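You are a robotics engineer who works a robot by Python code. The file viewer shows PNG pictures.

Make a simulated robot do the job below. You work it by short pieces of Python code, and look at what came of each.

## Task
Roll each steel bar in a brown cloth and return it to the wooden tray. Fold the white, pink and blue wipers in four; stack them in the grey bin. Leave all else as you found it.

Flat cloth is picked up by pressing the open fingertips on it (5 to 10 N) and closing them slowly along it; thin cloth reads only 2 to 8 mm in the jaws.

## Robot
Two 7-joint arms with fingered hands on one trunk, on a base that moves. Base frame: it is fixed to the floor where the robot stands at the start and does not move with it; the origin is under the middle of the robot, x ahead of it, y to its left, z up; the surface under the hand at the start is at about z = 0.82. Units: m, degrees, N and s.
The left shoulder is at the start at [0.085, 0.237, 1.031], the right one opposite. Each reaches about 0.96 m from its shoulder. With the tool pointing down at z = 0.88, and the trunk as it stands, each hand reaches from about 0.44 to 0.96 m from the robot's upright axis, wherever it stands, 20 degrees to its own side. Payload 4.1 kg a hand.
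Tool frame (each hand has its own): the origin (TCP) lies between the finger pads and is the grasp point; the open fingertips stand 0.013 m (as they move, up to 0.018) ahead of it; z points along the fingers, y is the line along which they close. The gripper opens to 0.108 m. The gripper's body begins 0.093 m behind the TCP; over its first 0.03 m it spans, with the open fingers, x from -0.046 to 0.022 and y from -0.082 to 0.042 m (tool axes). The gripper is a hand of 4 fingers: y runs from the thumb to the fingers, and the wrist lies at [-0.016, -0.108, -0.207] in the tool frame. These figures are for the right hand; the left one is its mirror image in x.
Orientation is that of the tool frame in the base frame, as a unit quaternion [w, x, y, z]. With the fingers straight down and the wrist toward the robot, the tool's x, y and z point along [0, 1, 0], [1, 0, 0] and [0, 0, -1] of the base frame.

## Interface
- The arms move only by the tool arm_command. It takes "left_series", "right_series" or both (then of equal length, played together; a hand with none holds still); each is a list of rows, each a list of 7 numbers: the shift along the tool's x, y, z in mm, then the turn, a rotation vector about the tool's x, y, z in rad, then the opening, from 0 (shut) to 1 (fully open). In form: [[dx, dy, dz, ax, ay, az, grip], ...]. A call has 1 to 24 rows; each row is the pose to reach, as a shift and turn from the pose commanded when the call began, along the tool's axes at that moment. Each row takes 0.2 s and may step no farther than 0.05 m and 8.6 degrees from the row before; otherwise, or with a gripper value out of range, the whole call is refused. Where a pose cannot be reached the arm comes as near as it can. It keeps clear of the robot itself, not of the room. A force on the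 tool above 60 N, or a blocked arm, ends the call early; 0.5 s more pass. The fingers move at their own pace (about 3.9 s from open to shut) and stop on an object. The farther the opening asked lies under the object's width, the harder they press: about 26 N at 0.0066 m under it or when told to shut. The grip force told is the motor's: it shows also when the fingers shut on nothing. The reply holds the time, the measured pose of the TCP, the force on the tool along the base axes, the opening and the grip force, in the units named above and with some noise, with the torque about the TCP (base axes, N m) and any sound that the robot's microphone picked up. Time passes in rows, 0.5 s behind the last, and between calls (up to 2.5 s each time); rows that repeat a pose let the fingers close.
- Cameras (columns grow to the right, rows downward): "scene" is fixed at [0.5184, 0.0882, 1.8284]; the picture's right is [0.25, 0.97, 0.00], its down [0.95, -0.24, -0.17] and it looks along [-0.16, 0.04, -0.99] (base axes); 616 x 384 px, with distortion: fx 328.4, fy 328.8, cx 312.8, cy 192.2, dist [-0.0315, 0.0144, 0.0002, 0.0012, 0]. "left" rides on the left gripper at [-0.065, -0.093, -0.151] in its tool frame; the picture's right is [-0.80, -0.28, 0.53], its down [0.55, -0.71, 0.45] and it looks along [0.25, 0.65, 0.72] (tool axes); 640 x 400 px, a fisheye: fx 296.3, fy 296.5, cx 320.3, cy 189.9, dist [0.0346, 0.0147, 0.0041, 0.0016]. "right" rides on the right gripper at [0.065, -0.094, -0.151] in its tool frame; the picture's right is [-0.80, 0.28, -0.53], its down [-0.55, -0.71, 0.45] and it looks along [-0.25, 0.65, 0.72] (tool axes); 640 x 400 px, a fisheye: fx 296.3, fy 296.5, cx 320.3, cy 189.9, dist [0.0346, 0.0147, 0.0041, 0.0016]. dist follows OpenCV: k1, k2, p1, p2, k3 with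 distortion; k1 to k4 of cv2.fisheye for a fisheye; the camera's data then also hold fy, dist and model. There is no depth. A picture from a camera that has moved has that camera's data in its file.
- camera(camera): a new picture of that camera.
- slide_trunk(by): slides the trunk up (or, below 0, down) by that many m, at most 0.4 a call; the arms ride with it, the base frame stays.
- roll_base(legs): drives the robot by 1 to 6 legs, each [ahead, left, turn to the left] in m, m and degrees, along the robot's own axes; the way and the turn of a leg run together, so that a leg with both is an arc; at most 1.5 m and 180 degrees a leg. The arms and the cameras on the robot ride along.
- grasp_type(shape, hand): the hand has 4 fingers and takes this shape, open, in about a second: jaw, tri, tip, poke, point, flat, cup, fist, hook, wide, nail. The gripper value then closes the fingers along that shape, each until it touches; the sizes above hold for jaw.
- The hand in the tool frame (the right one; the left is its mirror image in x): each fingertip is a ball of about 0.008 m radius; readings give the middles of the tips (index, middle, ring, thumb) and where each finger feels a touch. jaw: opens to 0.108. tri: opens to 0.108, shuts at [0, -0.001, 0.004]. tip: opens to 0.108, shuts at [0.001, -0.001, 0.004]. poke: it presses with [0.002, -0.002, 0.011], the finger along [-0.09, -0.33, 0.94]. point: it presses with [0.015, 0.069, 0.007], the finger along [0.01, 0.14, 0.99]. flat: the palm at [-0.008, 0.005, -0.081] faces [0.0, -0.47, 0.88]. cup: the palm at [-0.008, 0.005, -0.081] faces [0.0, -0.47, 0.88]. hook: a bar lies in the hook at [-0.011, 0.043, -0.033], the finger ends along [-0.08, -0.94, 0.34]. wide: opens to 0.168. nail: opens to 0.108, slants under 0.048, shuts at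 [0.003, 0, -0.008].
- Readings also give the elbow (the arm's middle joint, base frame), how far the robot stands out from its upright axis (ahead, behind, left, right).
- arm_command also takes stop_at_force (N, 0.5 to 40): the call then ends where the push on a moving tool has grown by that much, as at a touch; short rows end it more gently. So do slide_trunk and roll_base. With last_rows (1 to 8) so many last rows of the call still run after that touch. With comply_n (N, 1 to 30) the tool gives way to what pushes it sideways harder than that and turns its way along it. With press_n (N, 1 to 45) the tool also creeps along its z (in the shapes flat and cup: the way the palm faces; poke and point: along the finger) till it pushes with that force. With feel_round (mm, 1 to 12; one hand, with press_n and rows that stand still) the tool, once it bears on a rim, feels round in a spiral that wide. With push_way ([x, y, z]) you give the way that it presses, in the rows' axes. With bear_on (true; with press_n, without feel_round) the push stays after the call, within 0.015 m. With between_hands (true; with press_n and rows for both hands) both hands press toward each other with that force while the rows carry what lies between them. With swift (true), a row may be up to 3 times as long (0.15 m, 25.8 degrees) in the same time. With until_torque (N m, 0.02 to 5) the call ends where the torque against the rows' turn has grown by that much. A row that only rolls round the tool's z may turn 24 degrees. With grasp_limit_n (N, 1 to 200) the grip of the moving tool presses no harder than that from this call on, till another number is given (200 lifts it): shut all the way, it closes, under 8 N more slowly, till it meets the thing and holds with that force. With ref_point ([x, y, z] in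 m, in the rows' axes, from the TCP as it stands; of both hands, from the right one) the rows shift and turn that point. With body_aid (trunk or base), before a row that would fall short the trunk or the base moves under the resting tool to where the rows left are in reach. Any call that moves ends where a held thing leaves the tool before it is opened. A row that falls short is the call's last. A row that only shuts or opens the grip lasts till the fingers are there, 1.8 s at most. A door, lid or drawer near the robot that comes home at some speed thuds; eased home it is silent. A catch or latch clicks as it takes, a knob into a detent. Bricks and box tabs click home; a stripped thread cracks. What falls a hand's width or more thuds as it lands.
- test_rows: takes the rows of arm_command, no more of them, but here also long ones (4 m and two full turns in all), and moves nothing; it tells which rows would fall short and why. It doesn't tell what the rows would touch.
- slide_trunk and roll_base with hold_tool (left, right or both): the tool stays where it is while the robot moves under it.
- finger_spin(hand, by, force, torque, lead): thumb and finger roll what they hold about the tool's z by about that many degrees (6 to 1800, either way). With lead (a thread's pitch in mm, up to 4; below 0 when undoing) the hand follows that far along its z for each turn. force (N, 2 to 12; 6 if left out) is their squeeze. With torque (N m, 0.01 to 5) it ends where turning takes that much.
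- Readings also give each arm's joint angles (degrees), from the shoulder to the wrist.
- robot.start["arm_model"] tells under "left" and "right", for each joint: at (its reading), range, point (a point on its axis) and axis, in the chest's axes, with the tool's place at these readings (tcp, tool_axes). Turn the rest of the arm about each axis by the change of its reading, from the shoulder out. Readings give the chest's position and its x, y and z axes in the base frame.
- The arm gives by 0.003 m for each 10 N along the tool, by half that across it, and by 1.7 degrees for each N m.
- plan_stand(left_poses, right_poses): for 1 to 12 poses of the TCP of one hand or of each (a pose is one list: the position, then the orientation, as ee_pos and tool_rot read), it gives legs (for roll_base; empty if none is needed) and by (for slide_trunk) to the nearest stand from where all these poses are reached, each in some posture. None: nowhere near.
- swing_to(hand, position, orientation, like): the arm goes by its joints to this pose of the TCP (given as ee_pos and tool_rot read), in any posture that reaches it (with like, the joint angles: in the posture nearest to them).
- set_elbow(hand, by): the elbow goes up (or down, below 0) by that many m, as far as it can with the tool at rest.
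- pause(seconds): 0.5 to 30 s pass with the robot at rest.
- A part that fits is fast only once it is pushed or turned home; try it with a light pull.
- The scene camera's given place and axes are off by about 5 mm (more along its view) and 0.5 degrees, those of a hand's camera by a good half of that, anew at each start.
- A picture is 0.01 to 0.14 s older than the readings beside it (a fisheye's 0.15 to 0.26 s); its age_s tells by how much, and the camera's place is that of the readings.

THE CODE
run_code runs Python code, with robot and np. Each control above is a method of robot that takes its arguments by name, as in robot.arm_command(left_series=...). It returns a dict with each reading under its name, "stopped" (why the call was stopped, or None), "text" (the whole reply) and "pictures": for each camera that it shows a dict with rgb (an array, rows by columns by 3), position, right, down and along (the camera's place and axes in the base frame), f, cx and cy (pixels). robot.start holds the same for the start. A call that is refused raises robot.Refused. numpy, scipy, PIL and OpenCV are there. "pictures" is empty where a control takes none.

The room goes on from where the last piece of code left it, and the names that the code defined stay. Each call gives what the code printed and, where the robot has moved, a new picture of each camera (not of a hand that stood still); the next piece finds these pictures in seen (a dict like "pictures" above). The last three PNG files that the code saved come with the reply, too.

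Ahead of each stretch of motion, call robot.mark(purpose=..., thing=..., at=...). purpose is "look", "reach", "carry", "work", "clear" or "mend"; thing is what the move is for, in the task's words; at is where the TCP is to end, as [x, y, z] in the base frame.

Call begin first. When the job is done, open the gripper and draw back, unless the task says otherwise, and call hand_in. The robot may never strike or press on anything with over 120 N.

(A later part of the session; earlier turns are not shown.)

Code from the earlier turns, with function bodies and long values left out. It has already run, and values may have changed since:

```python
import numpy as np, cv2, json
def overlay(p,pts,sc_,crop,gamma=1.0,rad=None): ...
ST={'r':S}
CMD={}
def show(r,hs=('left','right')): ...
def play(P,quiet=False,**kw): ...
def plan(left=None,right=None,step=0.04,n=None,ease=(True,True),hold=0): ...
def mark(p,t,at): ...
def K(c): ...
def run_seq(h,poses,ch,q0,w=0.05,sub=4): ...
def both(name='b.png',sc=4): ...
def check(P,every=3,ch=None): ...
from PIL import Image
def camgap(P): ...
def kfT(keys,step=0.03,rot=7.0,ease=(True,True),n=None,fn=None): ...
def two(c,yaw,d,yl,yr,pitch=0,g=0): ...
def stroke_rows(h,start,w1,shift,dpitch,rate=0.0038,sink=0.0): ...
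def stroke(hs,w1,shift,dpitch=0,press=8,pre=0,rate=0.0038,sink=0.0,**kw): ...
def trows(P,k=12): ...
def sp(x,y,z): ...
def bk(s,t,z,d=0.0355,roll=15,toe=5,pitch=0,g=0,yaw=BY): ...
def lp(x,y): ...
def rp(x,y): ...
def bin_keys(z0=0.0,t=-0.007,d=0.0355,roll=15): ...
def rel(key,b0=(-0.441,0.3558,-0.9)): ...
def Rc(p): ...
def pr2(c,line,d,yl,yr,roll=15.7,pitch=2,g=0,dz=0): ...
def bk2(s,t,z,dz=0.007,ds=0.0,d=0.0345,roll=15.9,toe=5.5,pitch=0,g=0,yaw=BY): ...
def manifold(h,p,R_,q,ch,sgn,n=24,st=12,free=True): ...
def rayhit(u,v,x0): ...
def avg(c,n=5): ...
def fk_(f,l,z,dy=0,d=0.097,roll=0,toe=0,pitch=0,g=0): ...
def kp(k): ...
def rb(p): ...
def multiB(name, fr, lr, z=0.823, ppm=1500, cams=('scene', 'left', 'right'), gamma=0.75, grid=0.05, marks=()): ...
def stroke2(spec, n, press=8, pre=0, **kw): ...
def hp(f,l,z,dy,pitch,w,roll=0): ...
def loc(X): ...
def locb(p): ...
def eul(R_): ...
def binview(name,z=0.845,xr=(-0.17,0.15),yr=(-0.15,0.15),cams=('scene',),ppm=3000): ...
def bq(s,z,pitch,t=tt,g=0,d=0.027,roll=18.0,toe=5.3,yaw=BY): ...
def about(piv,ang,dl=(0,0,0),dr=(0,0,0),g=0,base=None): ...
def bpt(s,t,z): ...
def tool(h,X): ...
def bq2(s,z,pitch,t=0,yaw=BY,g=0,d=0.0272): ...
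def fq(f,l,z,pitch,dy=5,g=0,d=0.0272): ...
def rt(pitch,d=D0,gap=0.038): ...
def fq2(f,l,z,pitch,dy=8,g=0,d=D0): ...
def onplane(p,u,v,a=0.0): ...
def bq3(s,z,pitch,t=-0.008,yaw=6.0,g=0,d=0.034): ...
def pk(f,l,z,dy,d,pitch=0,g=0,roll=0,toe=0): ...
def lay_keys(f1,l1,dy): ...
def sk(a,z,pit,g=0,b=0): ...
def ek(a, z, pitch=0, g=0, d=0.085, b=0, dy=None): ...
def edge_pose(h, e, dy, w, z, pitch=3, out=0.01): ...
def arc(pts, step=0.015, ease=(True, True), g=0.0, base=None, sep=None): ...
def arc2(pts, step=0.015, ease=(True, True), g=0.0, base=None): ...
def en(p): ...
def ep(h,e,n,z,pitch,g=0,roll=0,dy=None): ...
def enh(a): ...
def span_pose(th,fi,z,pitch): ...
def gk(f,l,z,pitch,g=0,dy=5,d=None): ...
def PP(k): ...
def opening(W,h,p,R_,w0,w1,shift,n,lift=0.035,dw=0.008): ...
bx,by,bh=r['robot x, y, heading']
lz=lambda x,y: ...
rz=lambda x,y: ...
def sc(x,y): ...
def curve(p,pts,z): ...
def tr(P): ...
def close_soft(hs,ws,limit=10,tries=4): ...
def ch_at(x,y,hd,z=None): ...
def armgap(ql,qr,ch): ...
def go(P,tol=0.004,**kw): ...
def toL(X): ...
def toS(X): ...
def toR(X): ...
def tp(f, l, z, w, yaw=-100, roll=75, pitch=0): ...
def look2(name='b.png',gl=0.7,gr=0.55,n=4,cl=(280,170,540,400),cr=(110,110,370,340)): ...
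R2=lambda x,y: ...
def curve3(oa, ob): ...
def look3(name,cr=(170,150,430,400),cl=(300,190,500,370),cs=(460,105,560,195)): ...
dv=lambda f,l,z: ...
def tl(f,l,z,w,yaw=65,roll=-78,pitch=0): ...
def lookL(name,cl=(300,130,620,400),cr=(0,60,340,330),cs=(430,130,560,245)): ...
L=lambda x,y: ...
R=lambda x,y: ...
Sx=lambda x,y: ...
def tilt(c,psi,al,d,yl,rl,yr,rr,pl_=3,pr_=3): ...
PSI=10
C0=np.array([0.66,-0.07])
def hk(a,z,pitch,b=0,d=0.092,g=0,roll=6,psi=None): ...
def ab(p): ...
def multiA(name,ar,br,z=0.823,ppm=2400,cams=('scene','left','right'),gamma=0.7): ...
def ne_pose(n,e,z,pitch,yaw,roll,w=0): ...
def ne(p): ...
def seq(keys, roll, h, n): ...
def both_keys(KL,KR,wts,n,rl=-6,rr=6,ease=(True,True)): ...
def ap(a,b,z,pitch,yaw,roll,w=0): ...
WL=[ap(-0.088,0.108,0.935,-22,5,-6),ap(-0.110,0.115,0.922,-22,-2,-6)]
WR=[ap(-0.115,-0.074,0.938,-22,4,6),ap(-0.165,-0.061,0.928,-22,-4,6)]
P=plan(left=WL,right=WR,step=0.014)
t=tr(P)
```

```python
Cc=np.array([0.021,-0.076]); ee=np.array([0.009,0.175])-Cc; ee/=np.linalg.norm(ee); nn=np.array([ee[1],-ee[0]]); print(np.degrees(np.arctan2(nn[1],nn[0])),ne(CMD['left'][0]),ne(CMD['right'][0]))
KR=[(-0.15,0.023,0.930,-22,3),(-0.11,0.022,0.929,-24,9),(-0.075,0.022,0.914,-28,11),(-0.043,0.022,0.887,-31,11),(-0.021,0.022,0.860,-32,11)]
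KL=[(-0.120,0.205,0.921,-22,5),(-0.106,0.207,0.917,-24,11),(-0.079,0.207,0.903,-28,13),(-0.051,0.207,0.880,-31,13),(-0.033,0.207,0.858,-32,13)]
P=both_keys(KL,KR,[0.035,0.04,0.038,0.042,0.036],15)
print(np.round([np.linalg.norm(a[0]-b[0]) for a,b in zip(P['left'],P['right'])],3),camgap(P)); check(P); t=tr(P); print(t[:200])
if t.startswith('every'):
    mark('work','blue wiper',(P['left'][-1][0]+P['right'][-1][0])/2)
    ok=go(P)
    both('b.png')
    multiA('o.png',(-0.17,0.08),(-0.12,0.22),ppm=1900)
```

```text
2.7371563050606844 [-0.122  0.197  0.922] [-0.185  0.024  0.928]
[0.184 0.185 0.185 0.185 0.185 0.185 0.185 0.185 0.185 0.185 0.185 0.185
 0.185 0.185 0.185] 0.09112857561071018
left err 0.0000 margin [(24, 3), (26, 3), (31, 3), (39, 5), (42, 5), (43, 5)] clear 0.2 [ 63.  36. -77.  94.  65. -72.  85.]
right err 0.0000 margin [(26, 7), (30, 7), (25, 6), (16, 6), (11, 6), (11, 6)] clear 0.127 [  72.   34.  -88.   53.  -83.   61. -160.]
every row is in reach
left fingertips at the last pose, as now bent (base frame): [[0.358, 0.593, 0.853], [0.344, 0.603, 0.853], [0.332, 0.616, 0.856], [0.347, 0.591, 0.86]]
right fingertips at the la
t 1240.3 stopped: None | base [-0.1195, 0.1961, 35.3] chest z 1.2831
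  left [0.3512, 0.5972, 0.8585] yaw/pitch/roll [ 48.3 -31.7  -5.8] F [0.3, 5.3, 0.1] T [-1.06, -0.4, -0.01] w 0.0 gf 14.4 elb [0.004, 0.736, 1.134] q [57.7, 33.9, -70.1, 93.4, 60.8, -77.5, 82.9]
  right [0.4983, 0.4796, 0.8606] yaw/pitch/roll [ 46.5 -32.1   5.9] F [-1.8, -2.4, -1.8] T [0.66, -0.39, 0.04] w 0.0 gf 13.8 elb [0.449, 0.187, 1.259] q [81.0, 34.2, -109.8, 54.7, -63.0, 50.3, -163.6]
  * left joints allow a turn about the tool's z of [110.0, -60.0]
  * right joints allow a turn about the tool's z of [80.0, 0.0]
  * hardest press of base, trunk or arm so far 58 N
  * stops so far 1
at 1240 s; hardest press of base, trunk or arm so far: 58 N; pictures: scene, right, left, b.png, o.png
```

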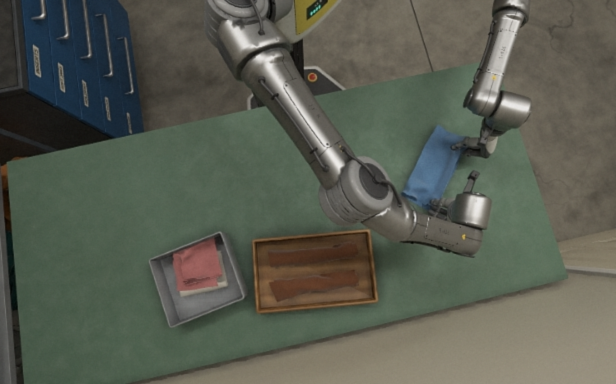

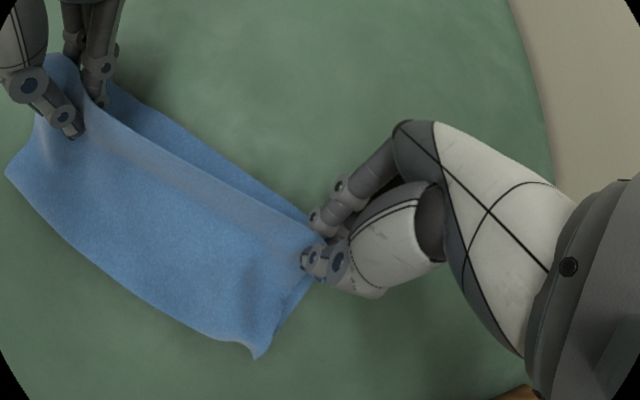

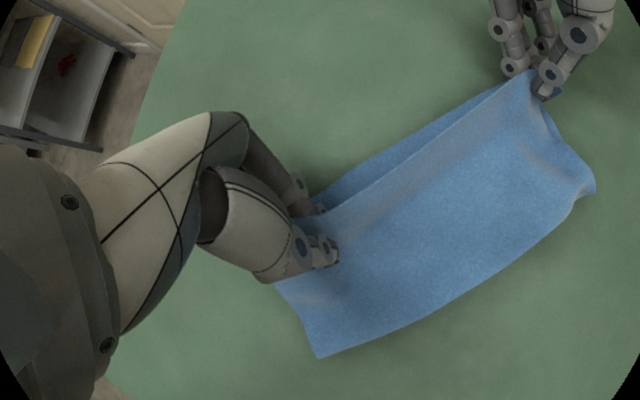

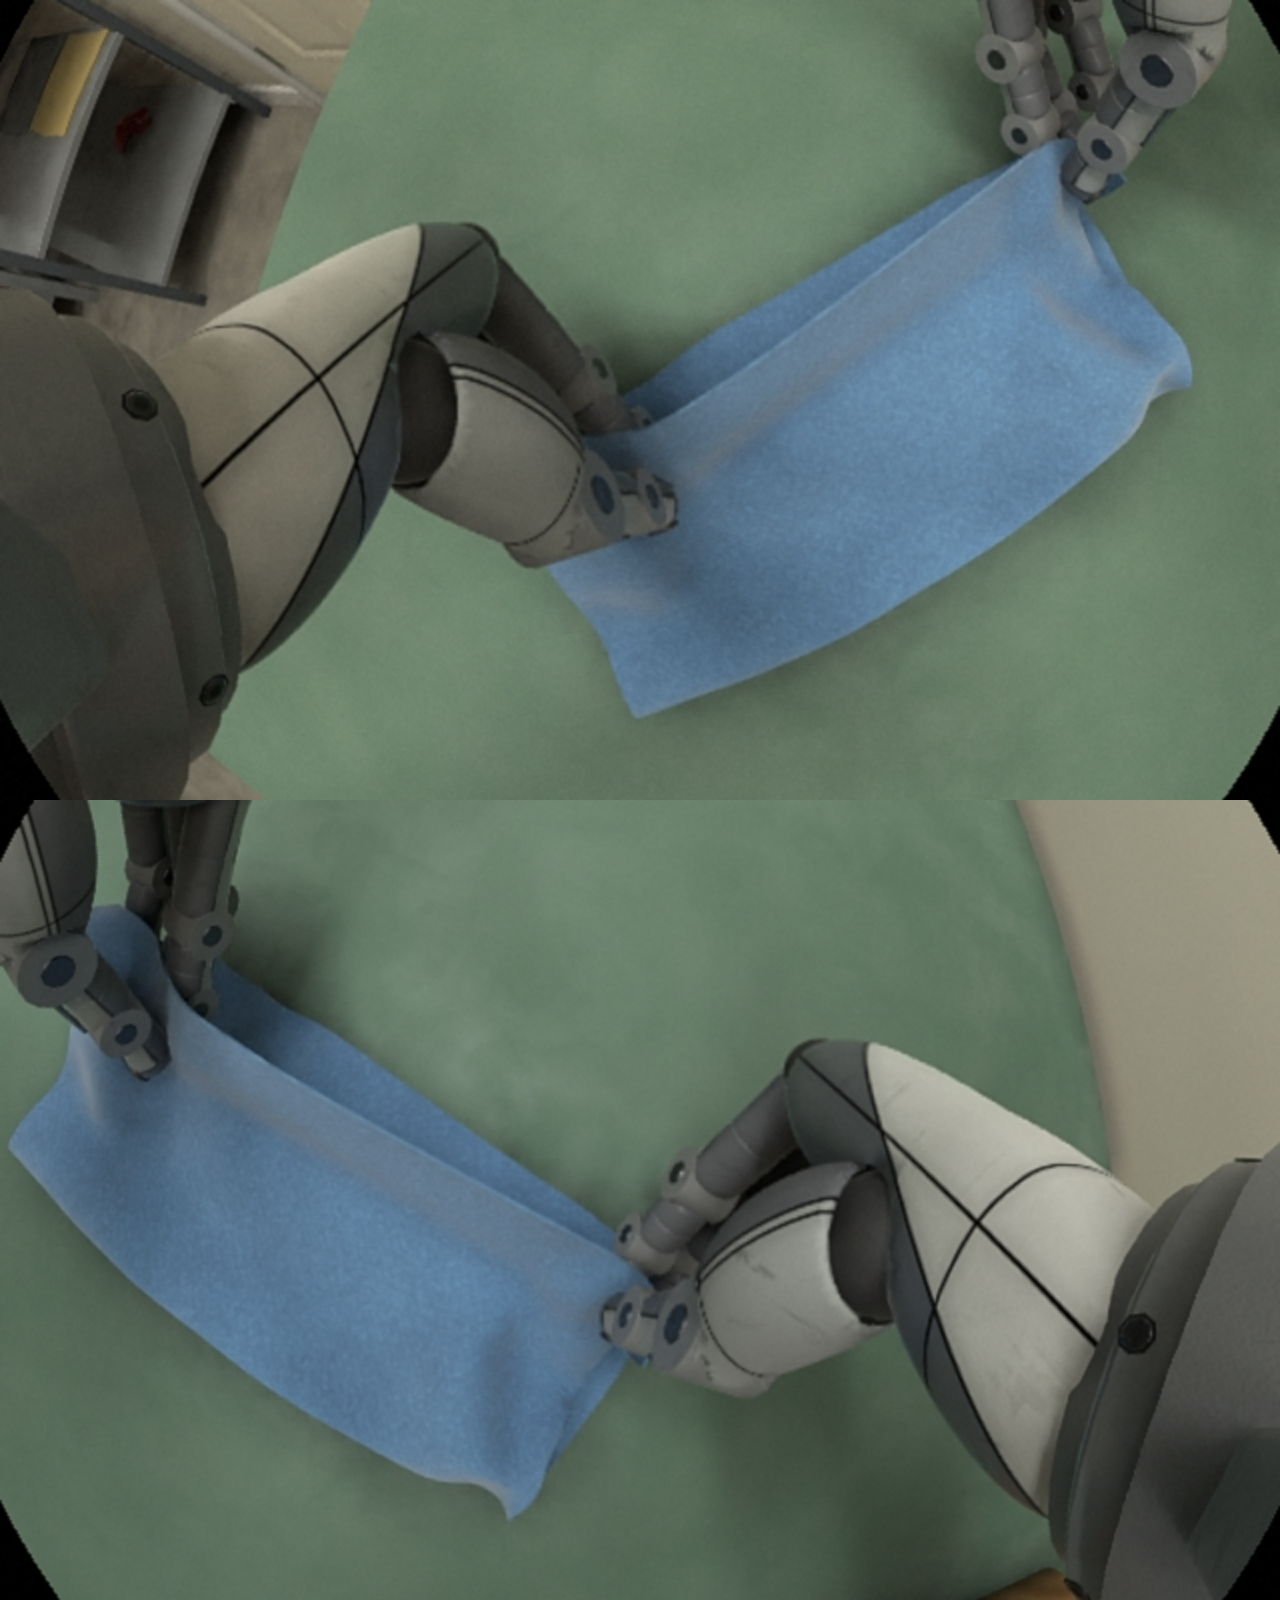

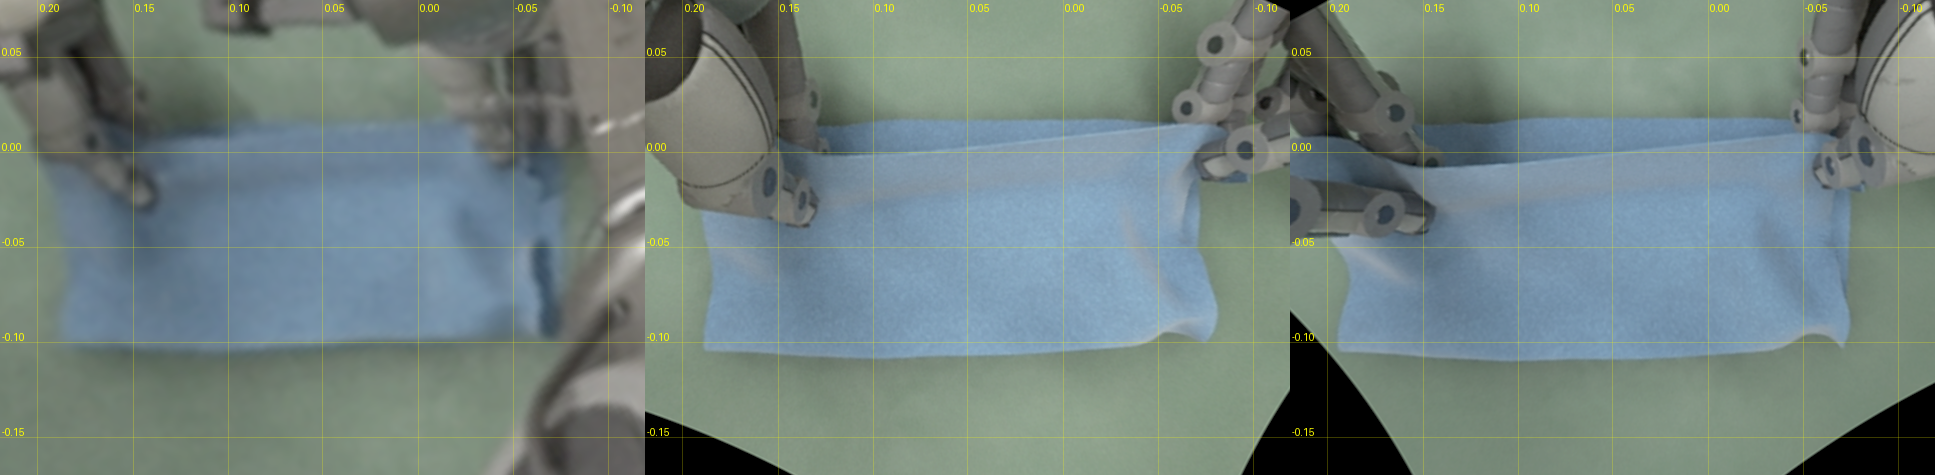

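```python
import inspect
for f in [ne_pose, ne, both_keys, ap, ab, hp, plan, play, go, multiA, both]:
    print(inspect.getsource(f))
show()
```

```text
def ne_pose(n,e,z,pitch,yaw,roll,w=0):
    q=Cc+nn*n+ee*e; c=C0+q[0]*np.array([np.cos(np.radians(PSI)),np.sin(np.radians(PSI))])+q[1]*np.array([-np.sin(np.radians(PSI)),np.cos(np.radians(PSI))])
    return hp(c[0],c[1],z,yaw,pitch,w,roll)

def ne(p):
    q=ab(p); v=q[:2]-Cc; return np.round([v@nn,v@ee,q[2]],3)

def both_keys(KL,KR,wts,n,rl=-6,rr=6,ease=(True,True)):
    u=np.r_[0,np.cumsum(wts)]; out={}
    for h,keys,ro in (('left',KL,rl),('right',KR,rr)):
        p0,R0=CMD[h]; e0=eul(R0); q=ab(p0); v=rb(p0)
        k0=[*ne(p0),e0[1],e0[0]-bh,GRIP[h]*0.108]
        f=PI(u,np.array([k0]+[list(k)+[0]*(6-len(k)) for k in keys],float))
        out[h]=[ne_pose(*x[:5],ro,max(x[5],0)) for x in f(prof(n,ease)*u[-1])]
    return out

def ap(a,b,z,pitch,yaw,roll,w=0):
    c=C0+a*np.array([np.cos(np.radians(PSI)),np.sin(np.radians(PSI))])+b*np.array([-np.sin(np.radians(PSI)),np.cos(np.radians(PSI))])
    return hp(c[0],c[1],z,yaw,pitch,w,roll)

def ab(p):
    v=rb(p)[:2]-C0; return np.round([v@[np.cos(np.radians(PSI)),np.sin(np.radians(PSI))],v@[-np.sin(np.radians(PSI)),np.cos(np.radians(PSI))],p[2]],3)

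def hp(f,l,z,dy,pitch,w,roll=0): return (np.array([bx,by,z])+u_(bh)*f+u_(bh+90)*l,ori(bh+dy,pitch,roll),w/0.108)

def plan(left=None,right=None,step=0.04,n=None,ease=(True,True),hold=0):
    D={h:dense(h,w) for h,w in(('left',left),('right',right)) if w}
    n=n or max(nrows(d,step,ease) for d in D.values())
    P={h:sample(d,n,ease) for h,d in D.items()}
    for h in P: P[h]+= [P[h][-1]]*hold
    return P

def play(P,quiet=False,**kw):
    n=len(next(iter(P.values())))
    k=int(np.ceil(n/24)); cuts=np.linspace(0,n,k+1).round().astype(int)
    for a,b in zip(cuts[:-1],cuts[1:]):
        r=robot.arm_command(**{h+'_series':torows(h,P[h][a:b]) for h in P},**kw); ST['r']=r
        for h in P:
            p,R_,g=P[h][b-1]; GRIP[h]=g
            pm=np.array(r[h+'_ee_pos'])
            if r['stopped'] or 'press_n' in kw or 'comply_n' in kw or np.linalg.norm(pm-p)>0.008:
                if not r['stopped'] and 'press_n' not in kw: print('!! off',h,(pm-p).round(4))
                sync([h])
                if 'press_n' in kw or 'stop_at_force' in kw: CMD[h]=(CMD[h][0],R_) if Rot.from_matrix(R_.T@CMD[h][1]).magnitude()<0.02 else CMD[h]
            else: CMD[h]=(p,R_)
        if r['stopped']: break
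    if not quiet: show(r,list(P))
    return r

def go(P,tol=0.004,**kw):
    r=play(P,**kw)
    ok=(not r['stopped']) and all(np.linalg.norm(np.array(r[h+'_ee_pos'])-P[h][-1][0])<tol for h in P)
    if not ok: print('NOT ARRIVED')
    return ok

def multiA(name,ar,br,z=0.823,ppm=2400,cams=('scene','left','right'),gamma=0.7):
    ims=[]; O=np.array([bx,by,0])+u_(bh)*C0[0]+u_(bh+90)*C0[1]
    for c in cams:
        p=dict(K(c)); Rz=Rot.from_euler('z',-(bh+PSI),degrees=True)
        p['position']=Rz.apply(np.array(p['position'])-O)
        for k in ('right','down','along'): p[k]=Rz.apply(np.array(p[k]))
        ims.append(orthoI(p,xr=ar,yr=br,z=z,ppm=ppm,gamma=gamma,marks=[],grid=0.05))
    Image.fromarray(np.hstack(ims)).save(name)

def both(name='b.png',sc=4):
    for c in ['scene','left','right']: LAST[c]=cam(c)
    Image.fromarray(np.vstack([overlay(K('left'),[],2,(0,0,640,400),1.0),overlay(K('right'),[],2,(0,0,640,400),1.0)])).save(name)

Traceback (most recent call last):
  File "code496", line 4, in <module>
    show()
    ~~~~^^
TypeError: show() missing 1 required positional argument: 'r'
at 1240 s; hardest press of base, trunk or arm so far: 58 N; pictures: none, as the robot has not moved
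```

```python
show(ST['r'])
both('b.png')
multiA('a.png',(-0.16,0.10),(-0.14,0.24),ppm=1600)
Image.fromarray(overlay(K('scene'),[],3,(0,0,616,384),0.8)).save('s.png')
for h in ('left','right'): print(h,ne(CMD[h][0]),eul(CMD[h][1]))
print(C0,PSI,Cc,ee,nn,bx,by,bh)
```

```text
t 1240.3 stopped: None | base [-0.1195, 0.1961, 35.3] chest z 1.2831
  left [0.3512, 0.5972, 0.8585] yaw/pitch/roll [ 48.3 -31.7  -5.8] F [0.3, 5.3, 0.1] T [-1.06, -0.4, -0.01] w 0.0 gf 14.4 elb [0.004, 0.736, 1.134] q [57.7, 33.9, -70.1, 93.4, 60.8, -77.5, 82.9]
  right [0.4983, 0.4796, 0.8606] yaw/pitch/roll [ 46.5 -32.1   5.9] F [-1.8, -2.4, -1.8] T [0.66, -0.39, 0.04] w 0.0 gf 13.8 elb [0.449, 0.187, 1.259] q [81.0, 34.2, -109.8, 54.7, -63.0, 50.3, -163.6]
  * left joints allow a turn about the tool's z of [110.0, -60.0]
  * right joints allow a turn about the tool's z of [80.0, 0.0]
  * hardest press of base, trunk or arm so far 58 N
  * stops so far 1
left [-0.033  0.207  0.858] [ 48.3 -32.   -6. ]
right [-0.021  0.022  0.86 ] [ 46.3 -32.    6. ]
[ 0.66 -0.07] 10 [ 0.021 -0.076] [-0.04775422  0.99885912] [0.99885912 0.04775422] -0.1195 0.1962 35.3
at 1240 s; hardest press of base, trunk or arm so far: 58 N; pictures: b.png, a.png, s.png
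```

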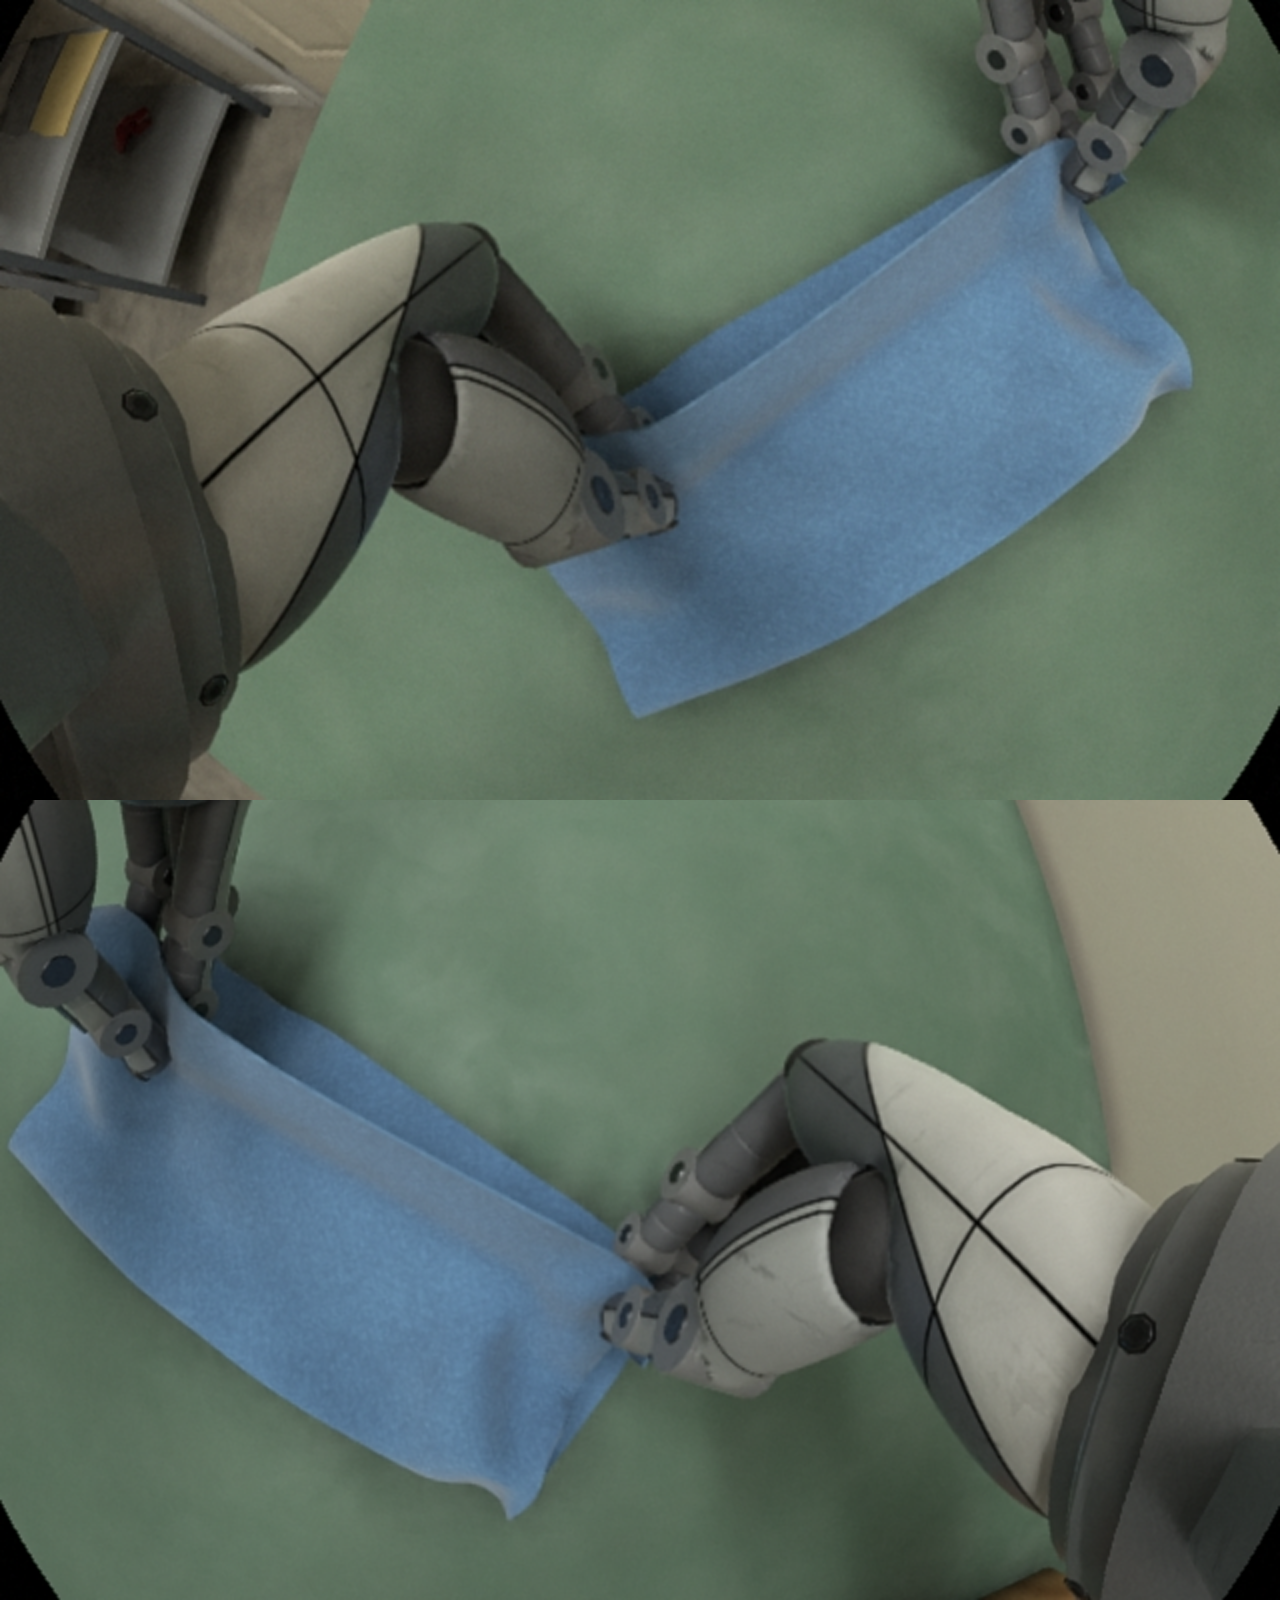

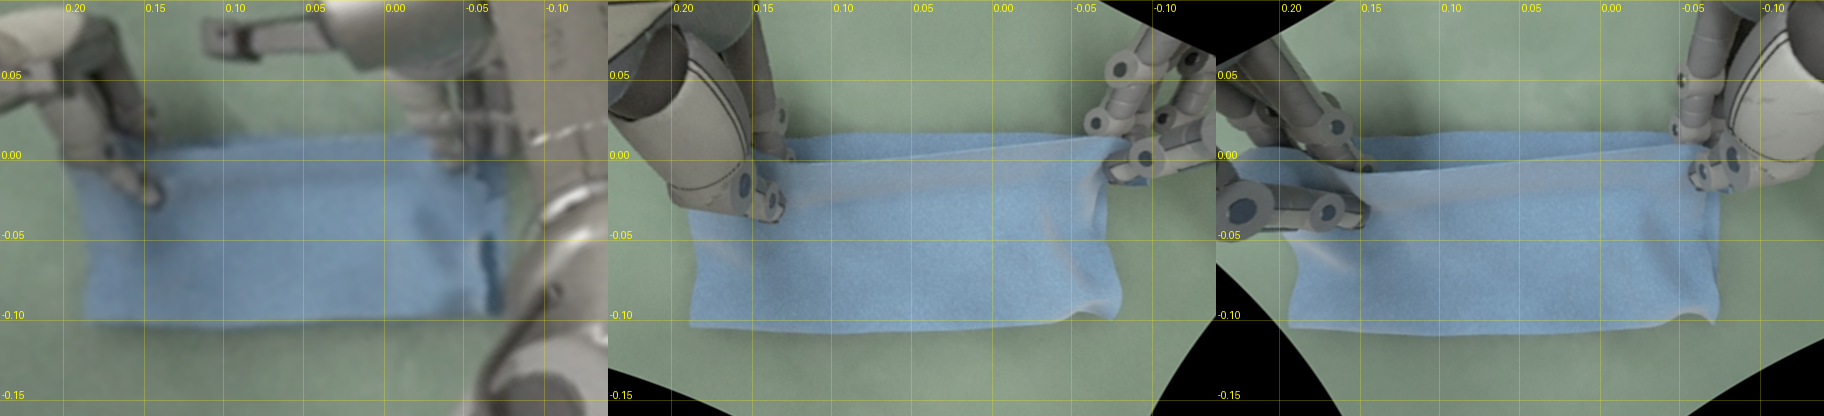

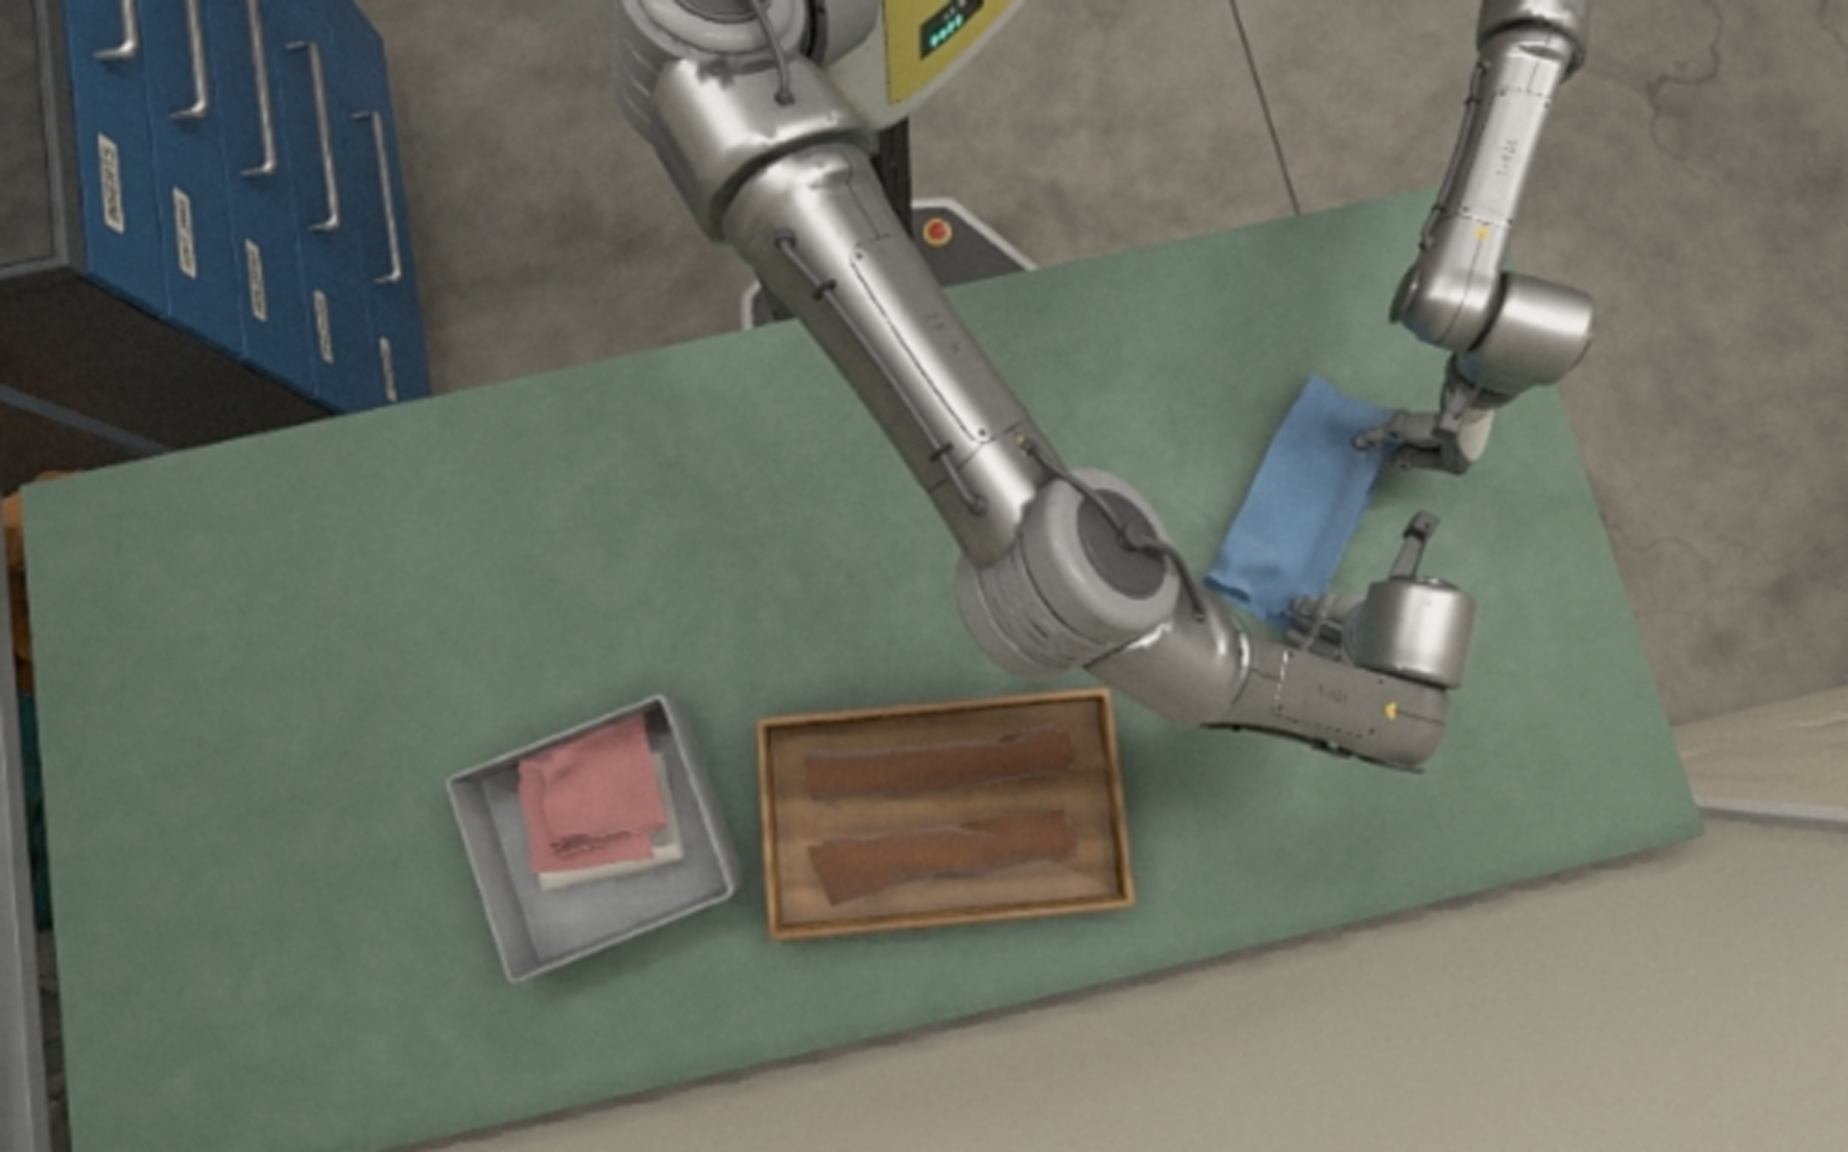

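```python
P=both_keys([(-0.027,0.203,0.850,-32,12),(-0.023,0.200,0.843,-31,11)],[(-0.016,0.018,0.851,-31,10),(-0.012,0.015,0.843,-30,9)],[1,1],5)
print(tr(P)); print(camgap(P) if 'camgap' in globals() else '')
```

```text
every row is in reach
left fingertips at the last pose, as now bent (base frame): [[0.37, 0.596, 0.838], [0.356, 0.606, 0.838], [0.345, 0.62, 0.841], [0.36, 0.595, 0.845]]
right fingertips at the last pose, as now bent (base frame): [[0.506, 0.489, 0.838], [0.518, 0.476, 0.837], [0.53, 0.461, 0.841], [0.505, 0.479, 0.845]]
0.09320675068074515
at 1240 s; hardest press of base, trunk or arm so far: 58 N; pictures: scene
```

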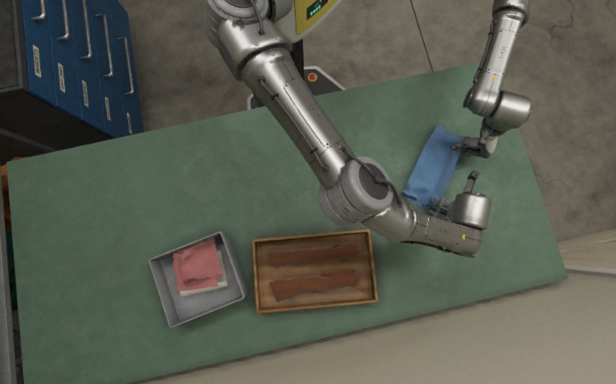

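```python
mark('work','blue wiper: first fold',P['left'][-1][0])
ok=go(P)
both('b.png')
multiA('a.png',(-0.16,0.10),(-0.14,0.24),ppm=1600)
```

```text
t 1241.8 stopped: None | base [-0.1195, 0.1961, 35.3] chest z 1.2831
  left [0.3635, 0.5999, 0.8441] yaw/pitch/roll [ 46.2 -30.7  -5.9] F [0.2, 4.7, 0.4] T [-0.94, -0.32, -0.08] w 0.0 gf 14.1 elb [0.013, 0.727, 1.129] q [57.8, 31.9, -70.9, 89.3, 59.9, -75.3, 79.4]
  right [0.5104, 0.4815, 0.8437] yaw/pitch/roll [ 44.4 -30.3   5.9] F [-1.6, -1.6, -1.5] T [0.62, -0.34, 0.1] w 0.0 gf 14.0 elb [0.447, 0.187, 1.246] q [79.2, 33.4, -109.7, 52.2, -63.5, 48.0, -163.2]
  * left joints allow a turn about the tool's z of [100.0, -60.0]
  * right joints allow a turn about the tool's z of [70.0, 0.0]
  * hardest press of base, trunk or arm so far 58 N
  * stops so far 1
at 1244 s; hardest press of base, trunk or arm so far: 58 N; pictures: scene, right, left, b.png, a.png
```

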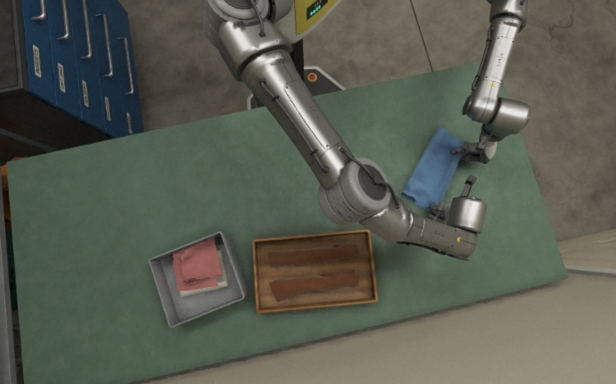

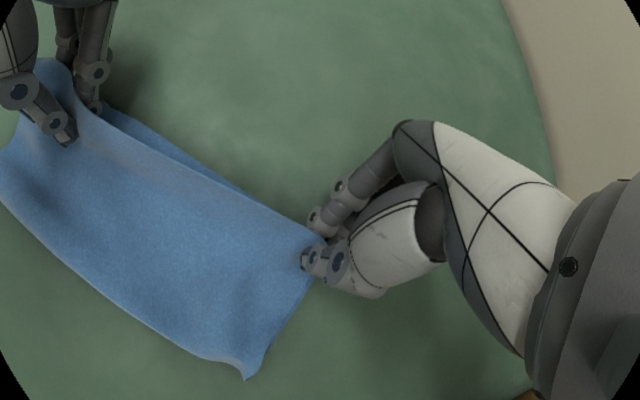

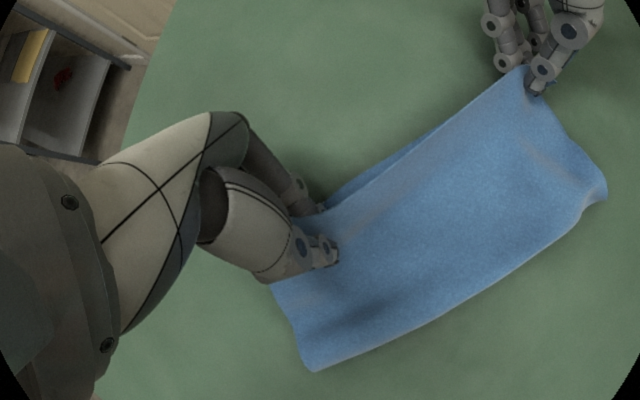

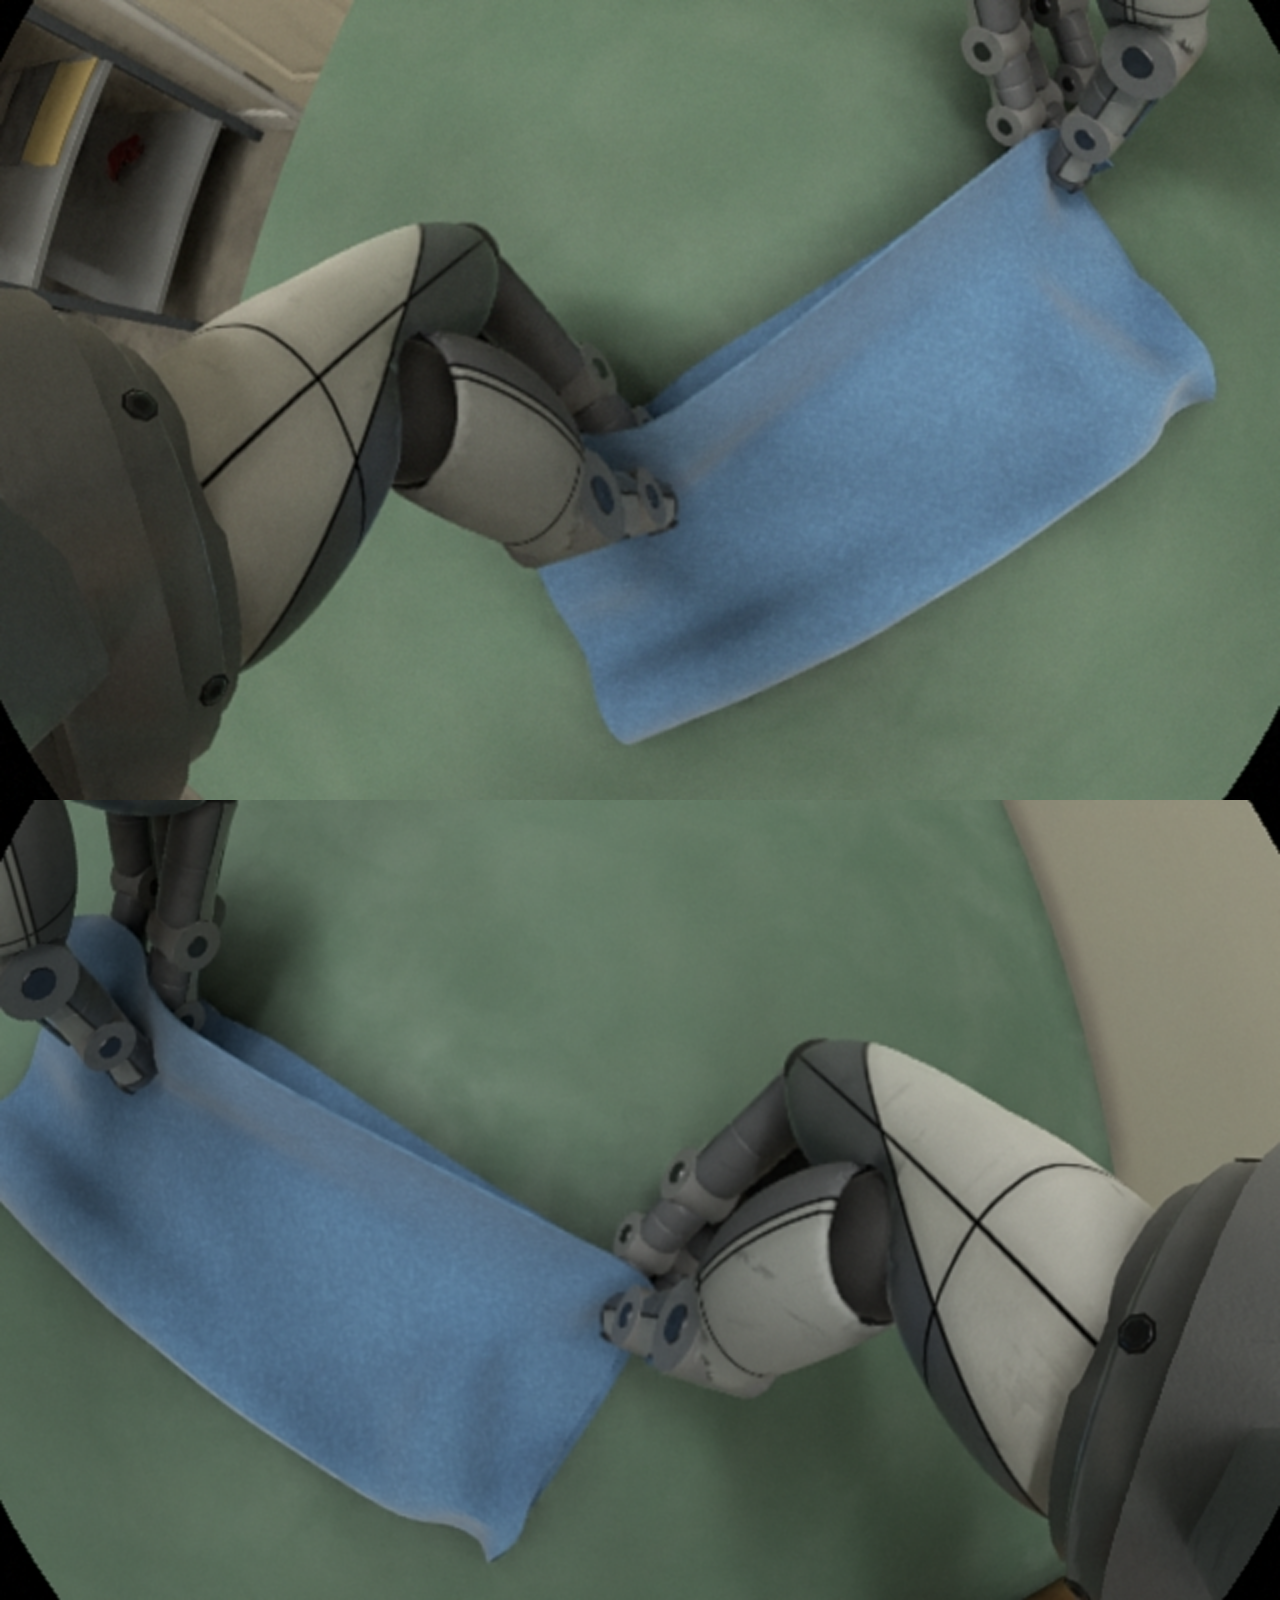

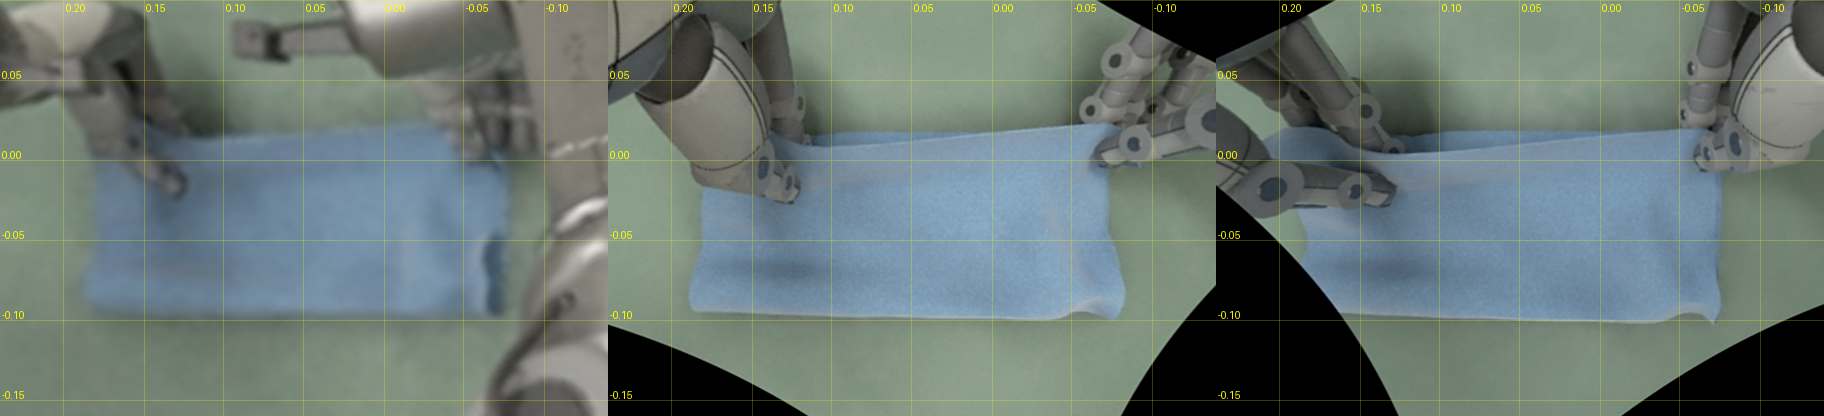

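```python
P=both_keys([(-0.022,0.200,0.844,-30,11,0.010),(-0.016,0.200,0.846,-28,10,0.022),(-0.008,0.200,0.847,-25,9,0.034)],
            [(-0.011,0.015,0.844,-29,9,0.010),(-0.007,0.015,0.846,-27,8,0.022),(-0.001,0.015,0.847,-24,7,0.034)],[1,1,1],8,ease=(False,True))
t=tr(P); print(t)
if t.startswith('every'):
    mark('clear','blue wiper',P['left'][-1][0])
    ok=go(P)
    both('b.png')
    multiA('a.png',(-0.16,0.10),(-0.14,0.24),ppm=1600)
```

```text
every row is in reach
left fingertips at the last pose, as now bent (base frame): [[0.381, 0.608, 0.842], [0.367, 0.618, 0.842], [0.356, 0.631, 0.845], [0.37, 0.606, 0.848]]
right fingertips at the last pose, as now bent (base frame): [[0.514, 0.498, 0.842], [0.526, 0.484, 0.842], [0.536, 0.469, 0.845], [0.512, 0.487, 0.849]]
t 1248.2 stopped: None | base [-0.1195, 0.1961, 35.3] chest z 1.2831
  left [0.3736, 0.6112, 0.8475] yaw/pitch/roll [ 44.1 -24.7  -5.8] F [-0.6, 4.6, 0.0] T [-0.92, -0.22, -0.06] w 0.0304 gf 0.1 elb [0.009, 0.73, 1.13] q [57.6, 32.6, -72.0, 90.8, 53.7, -73.5, 80.4]
  right [0.5177, 0.4893, 0.8484] yaw/pitch/roll [ 42.7 -24.    6. ] F [-1.3, -1.4, -1.6] T [0.36, -0.36, 0.18] w 0.0335 gf 0.0 elb [0.452, 0.178, 1.262] q [81.0, 35.5, -111.3, 57.5, -68.2, 40.6, -155.5]
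  * left joints allow a turn about the tool's z of [110.0, -60.0]
  * right joints allow a turn about the tool's z of [80.0, -10.0]
  * hardest press of base, trunk or arm so far 58 N
  * stops so far 1
at 1248 s; hardest press of base, trunk or arm so far: 58 N; pictures: scene, right, left, b.png, a.png
```

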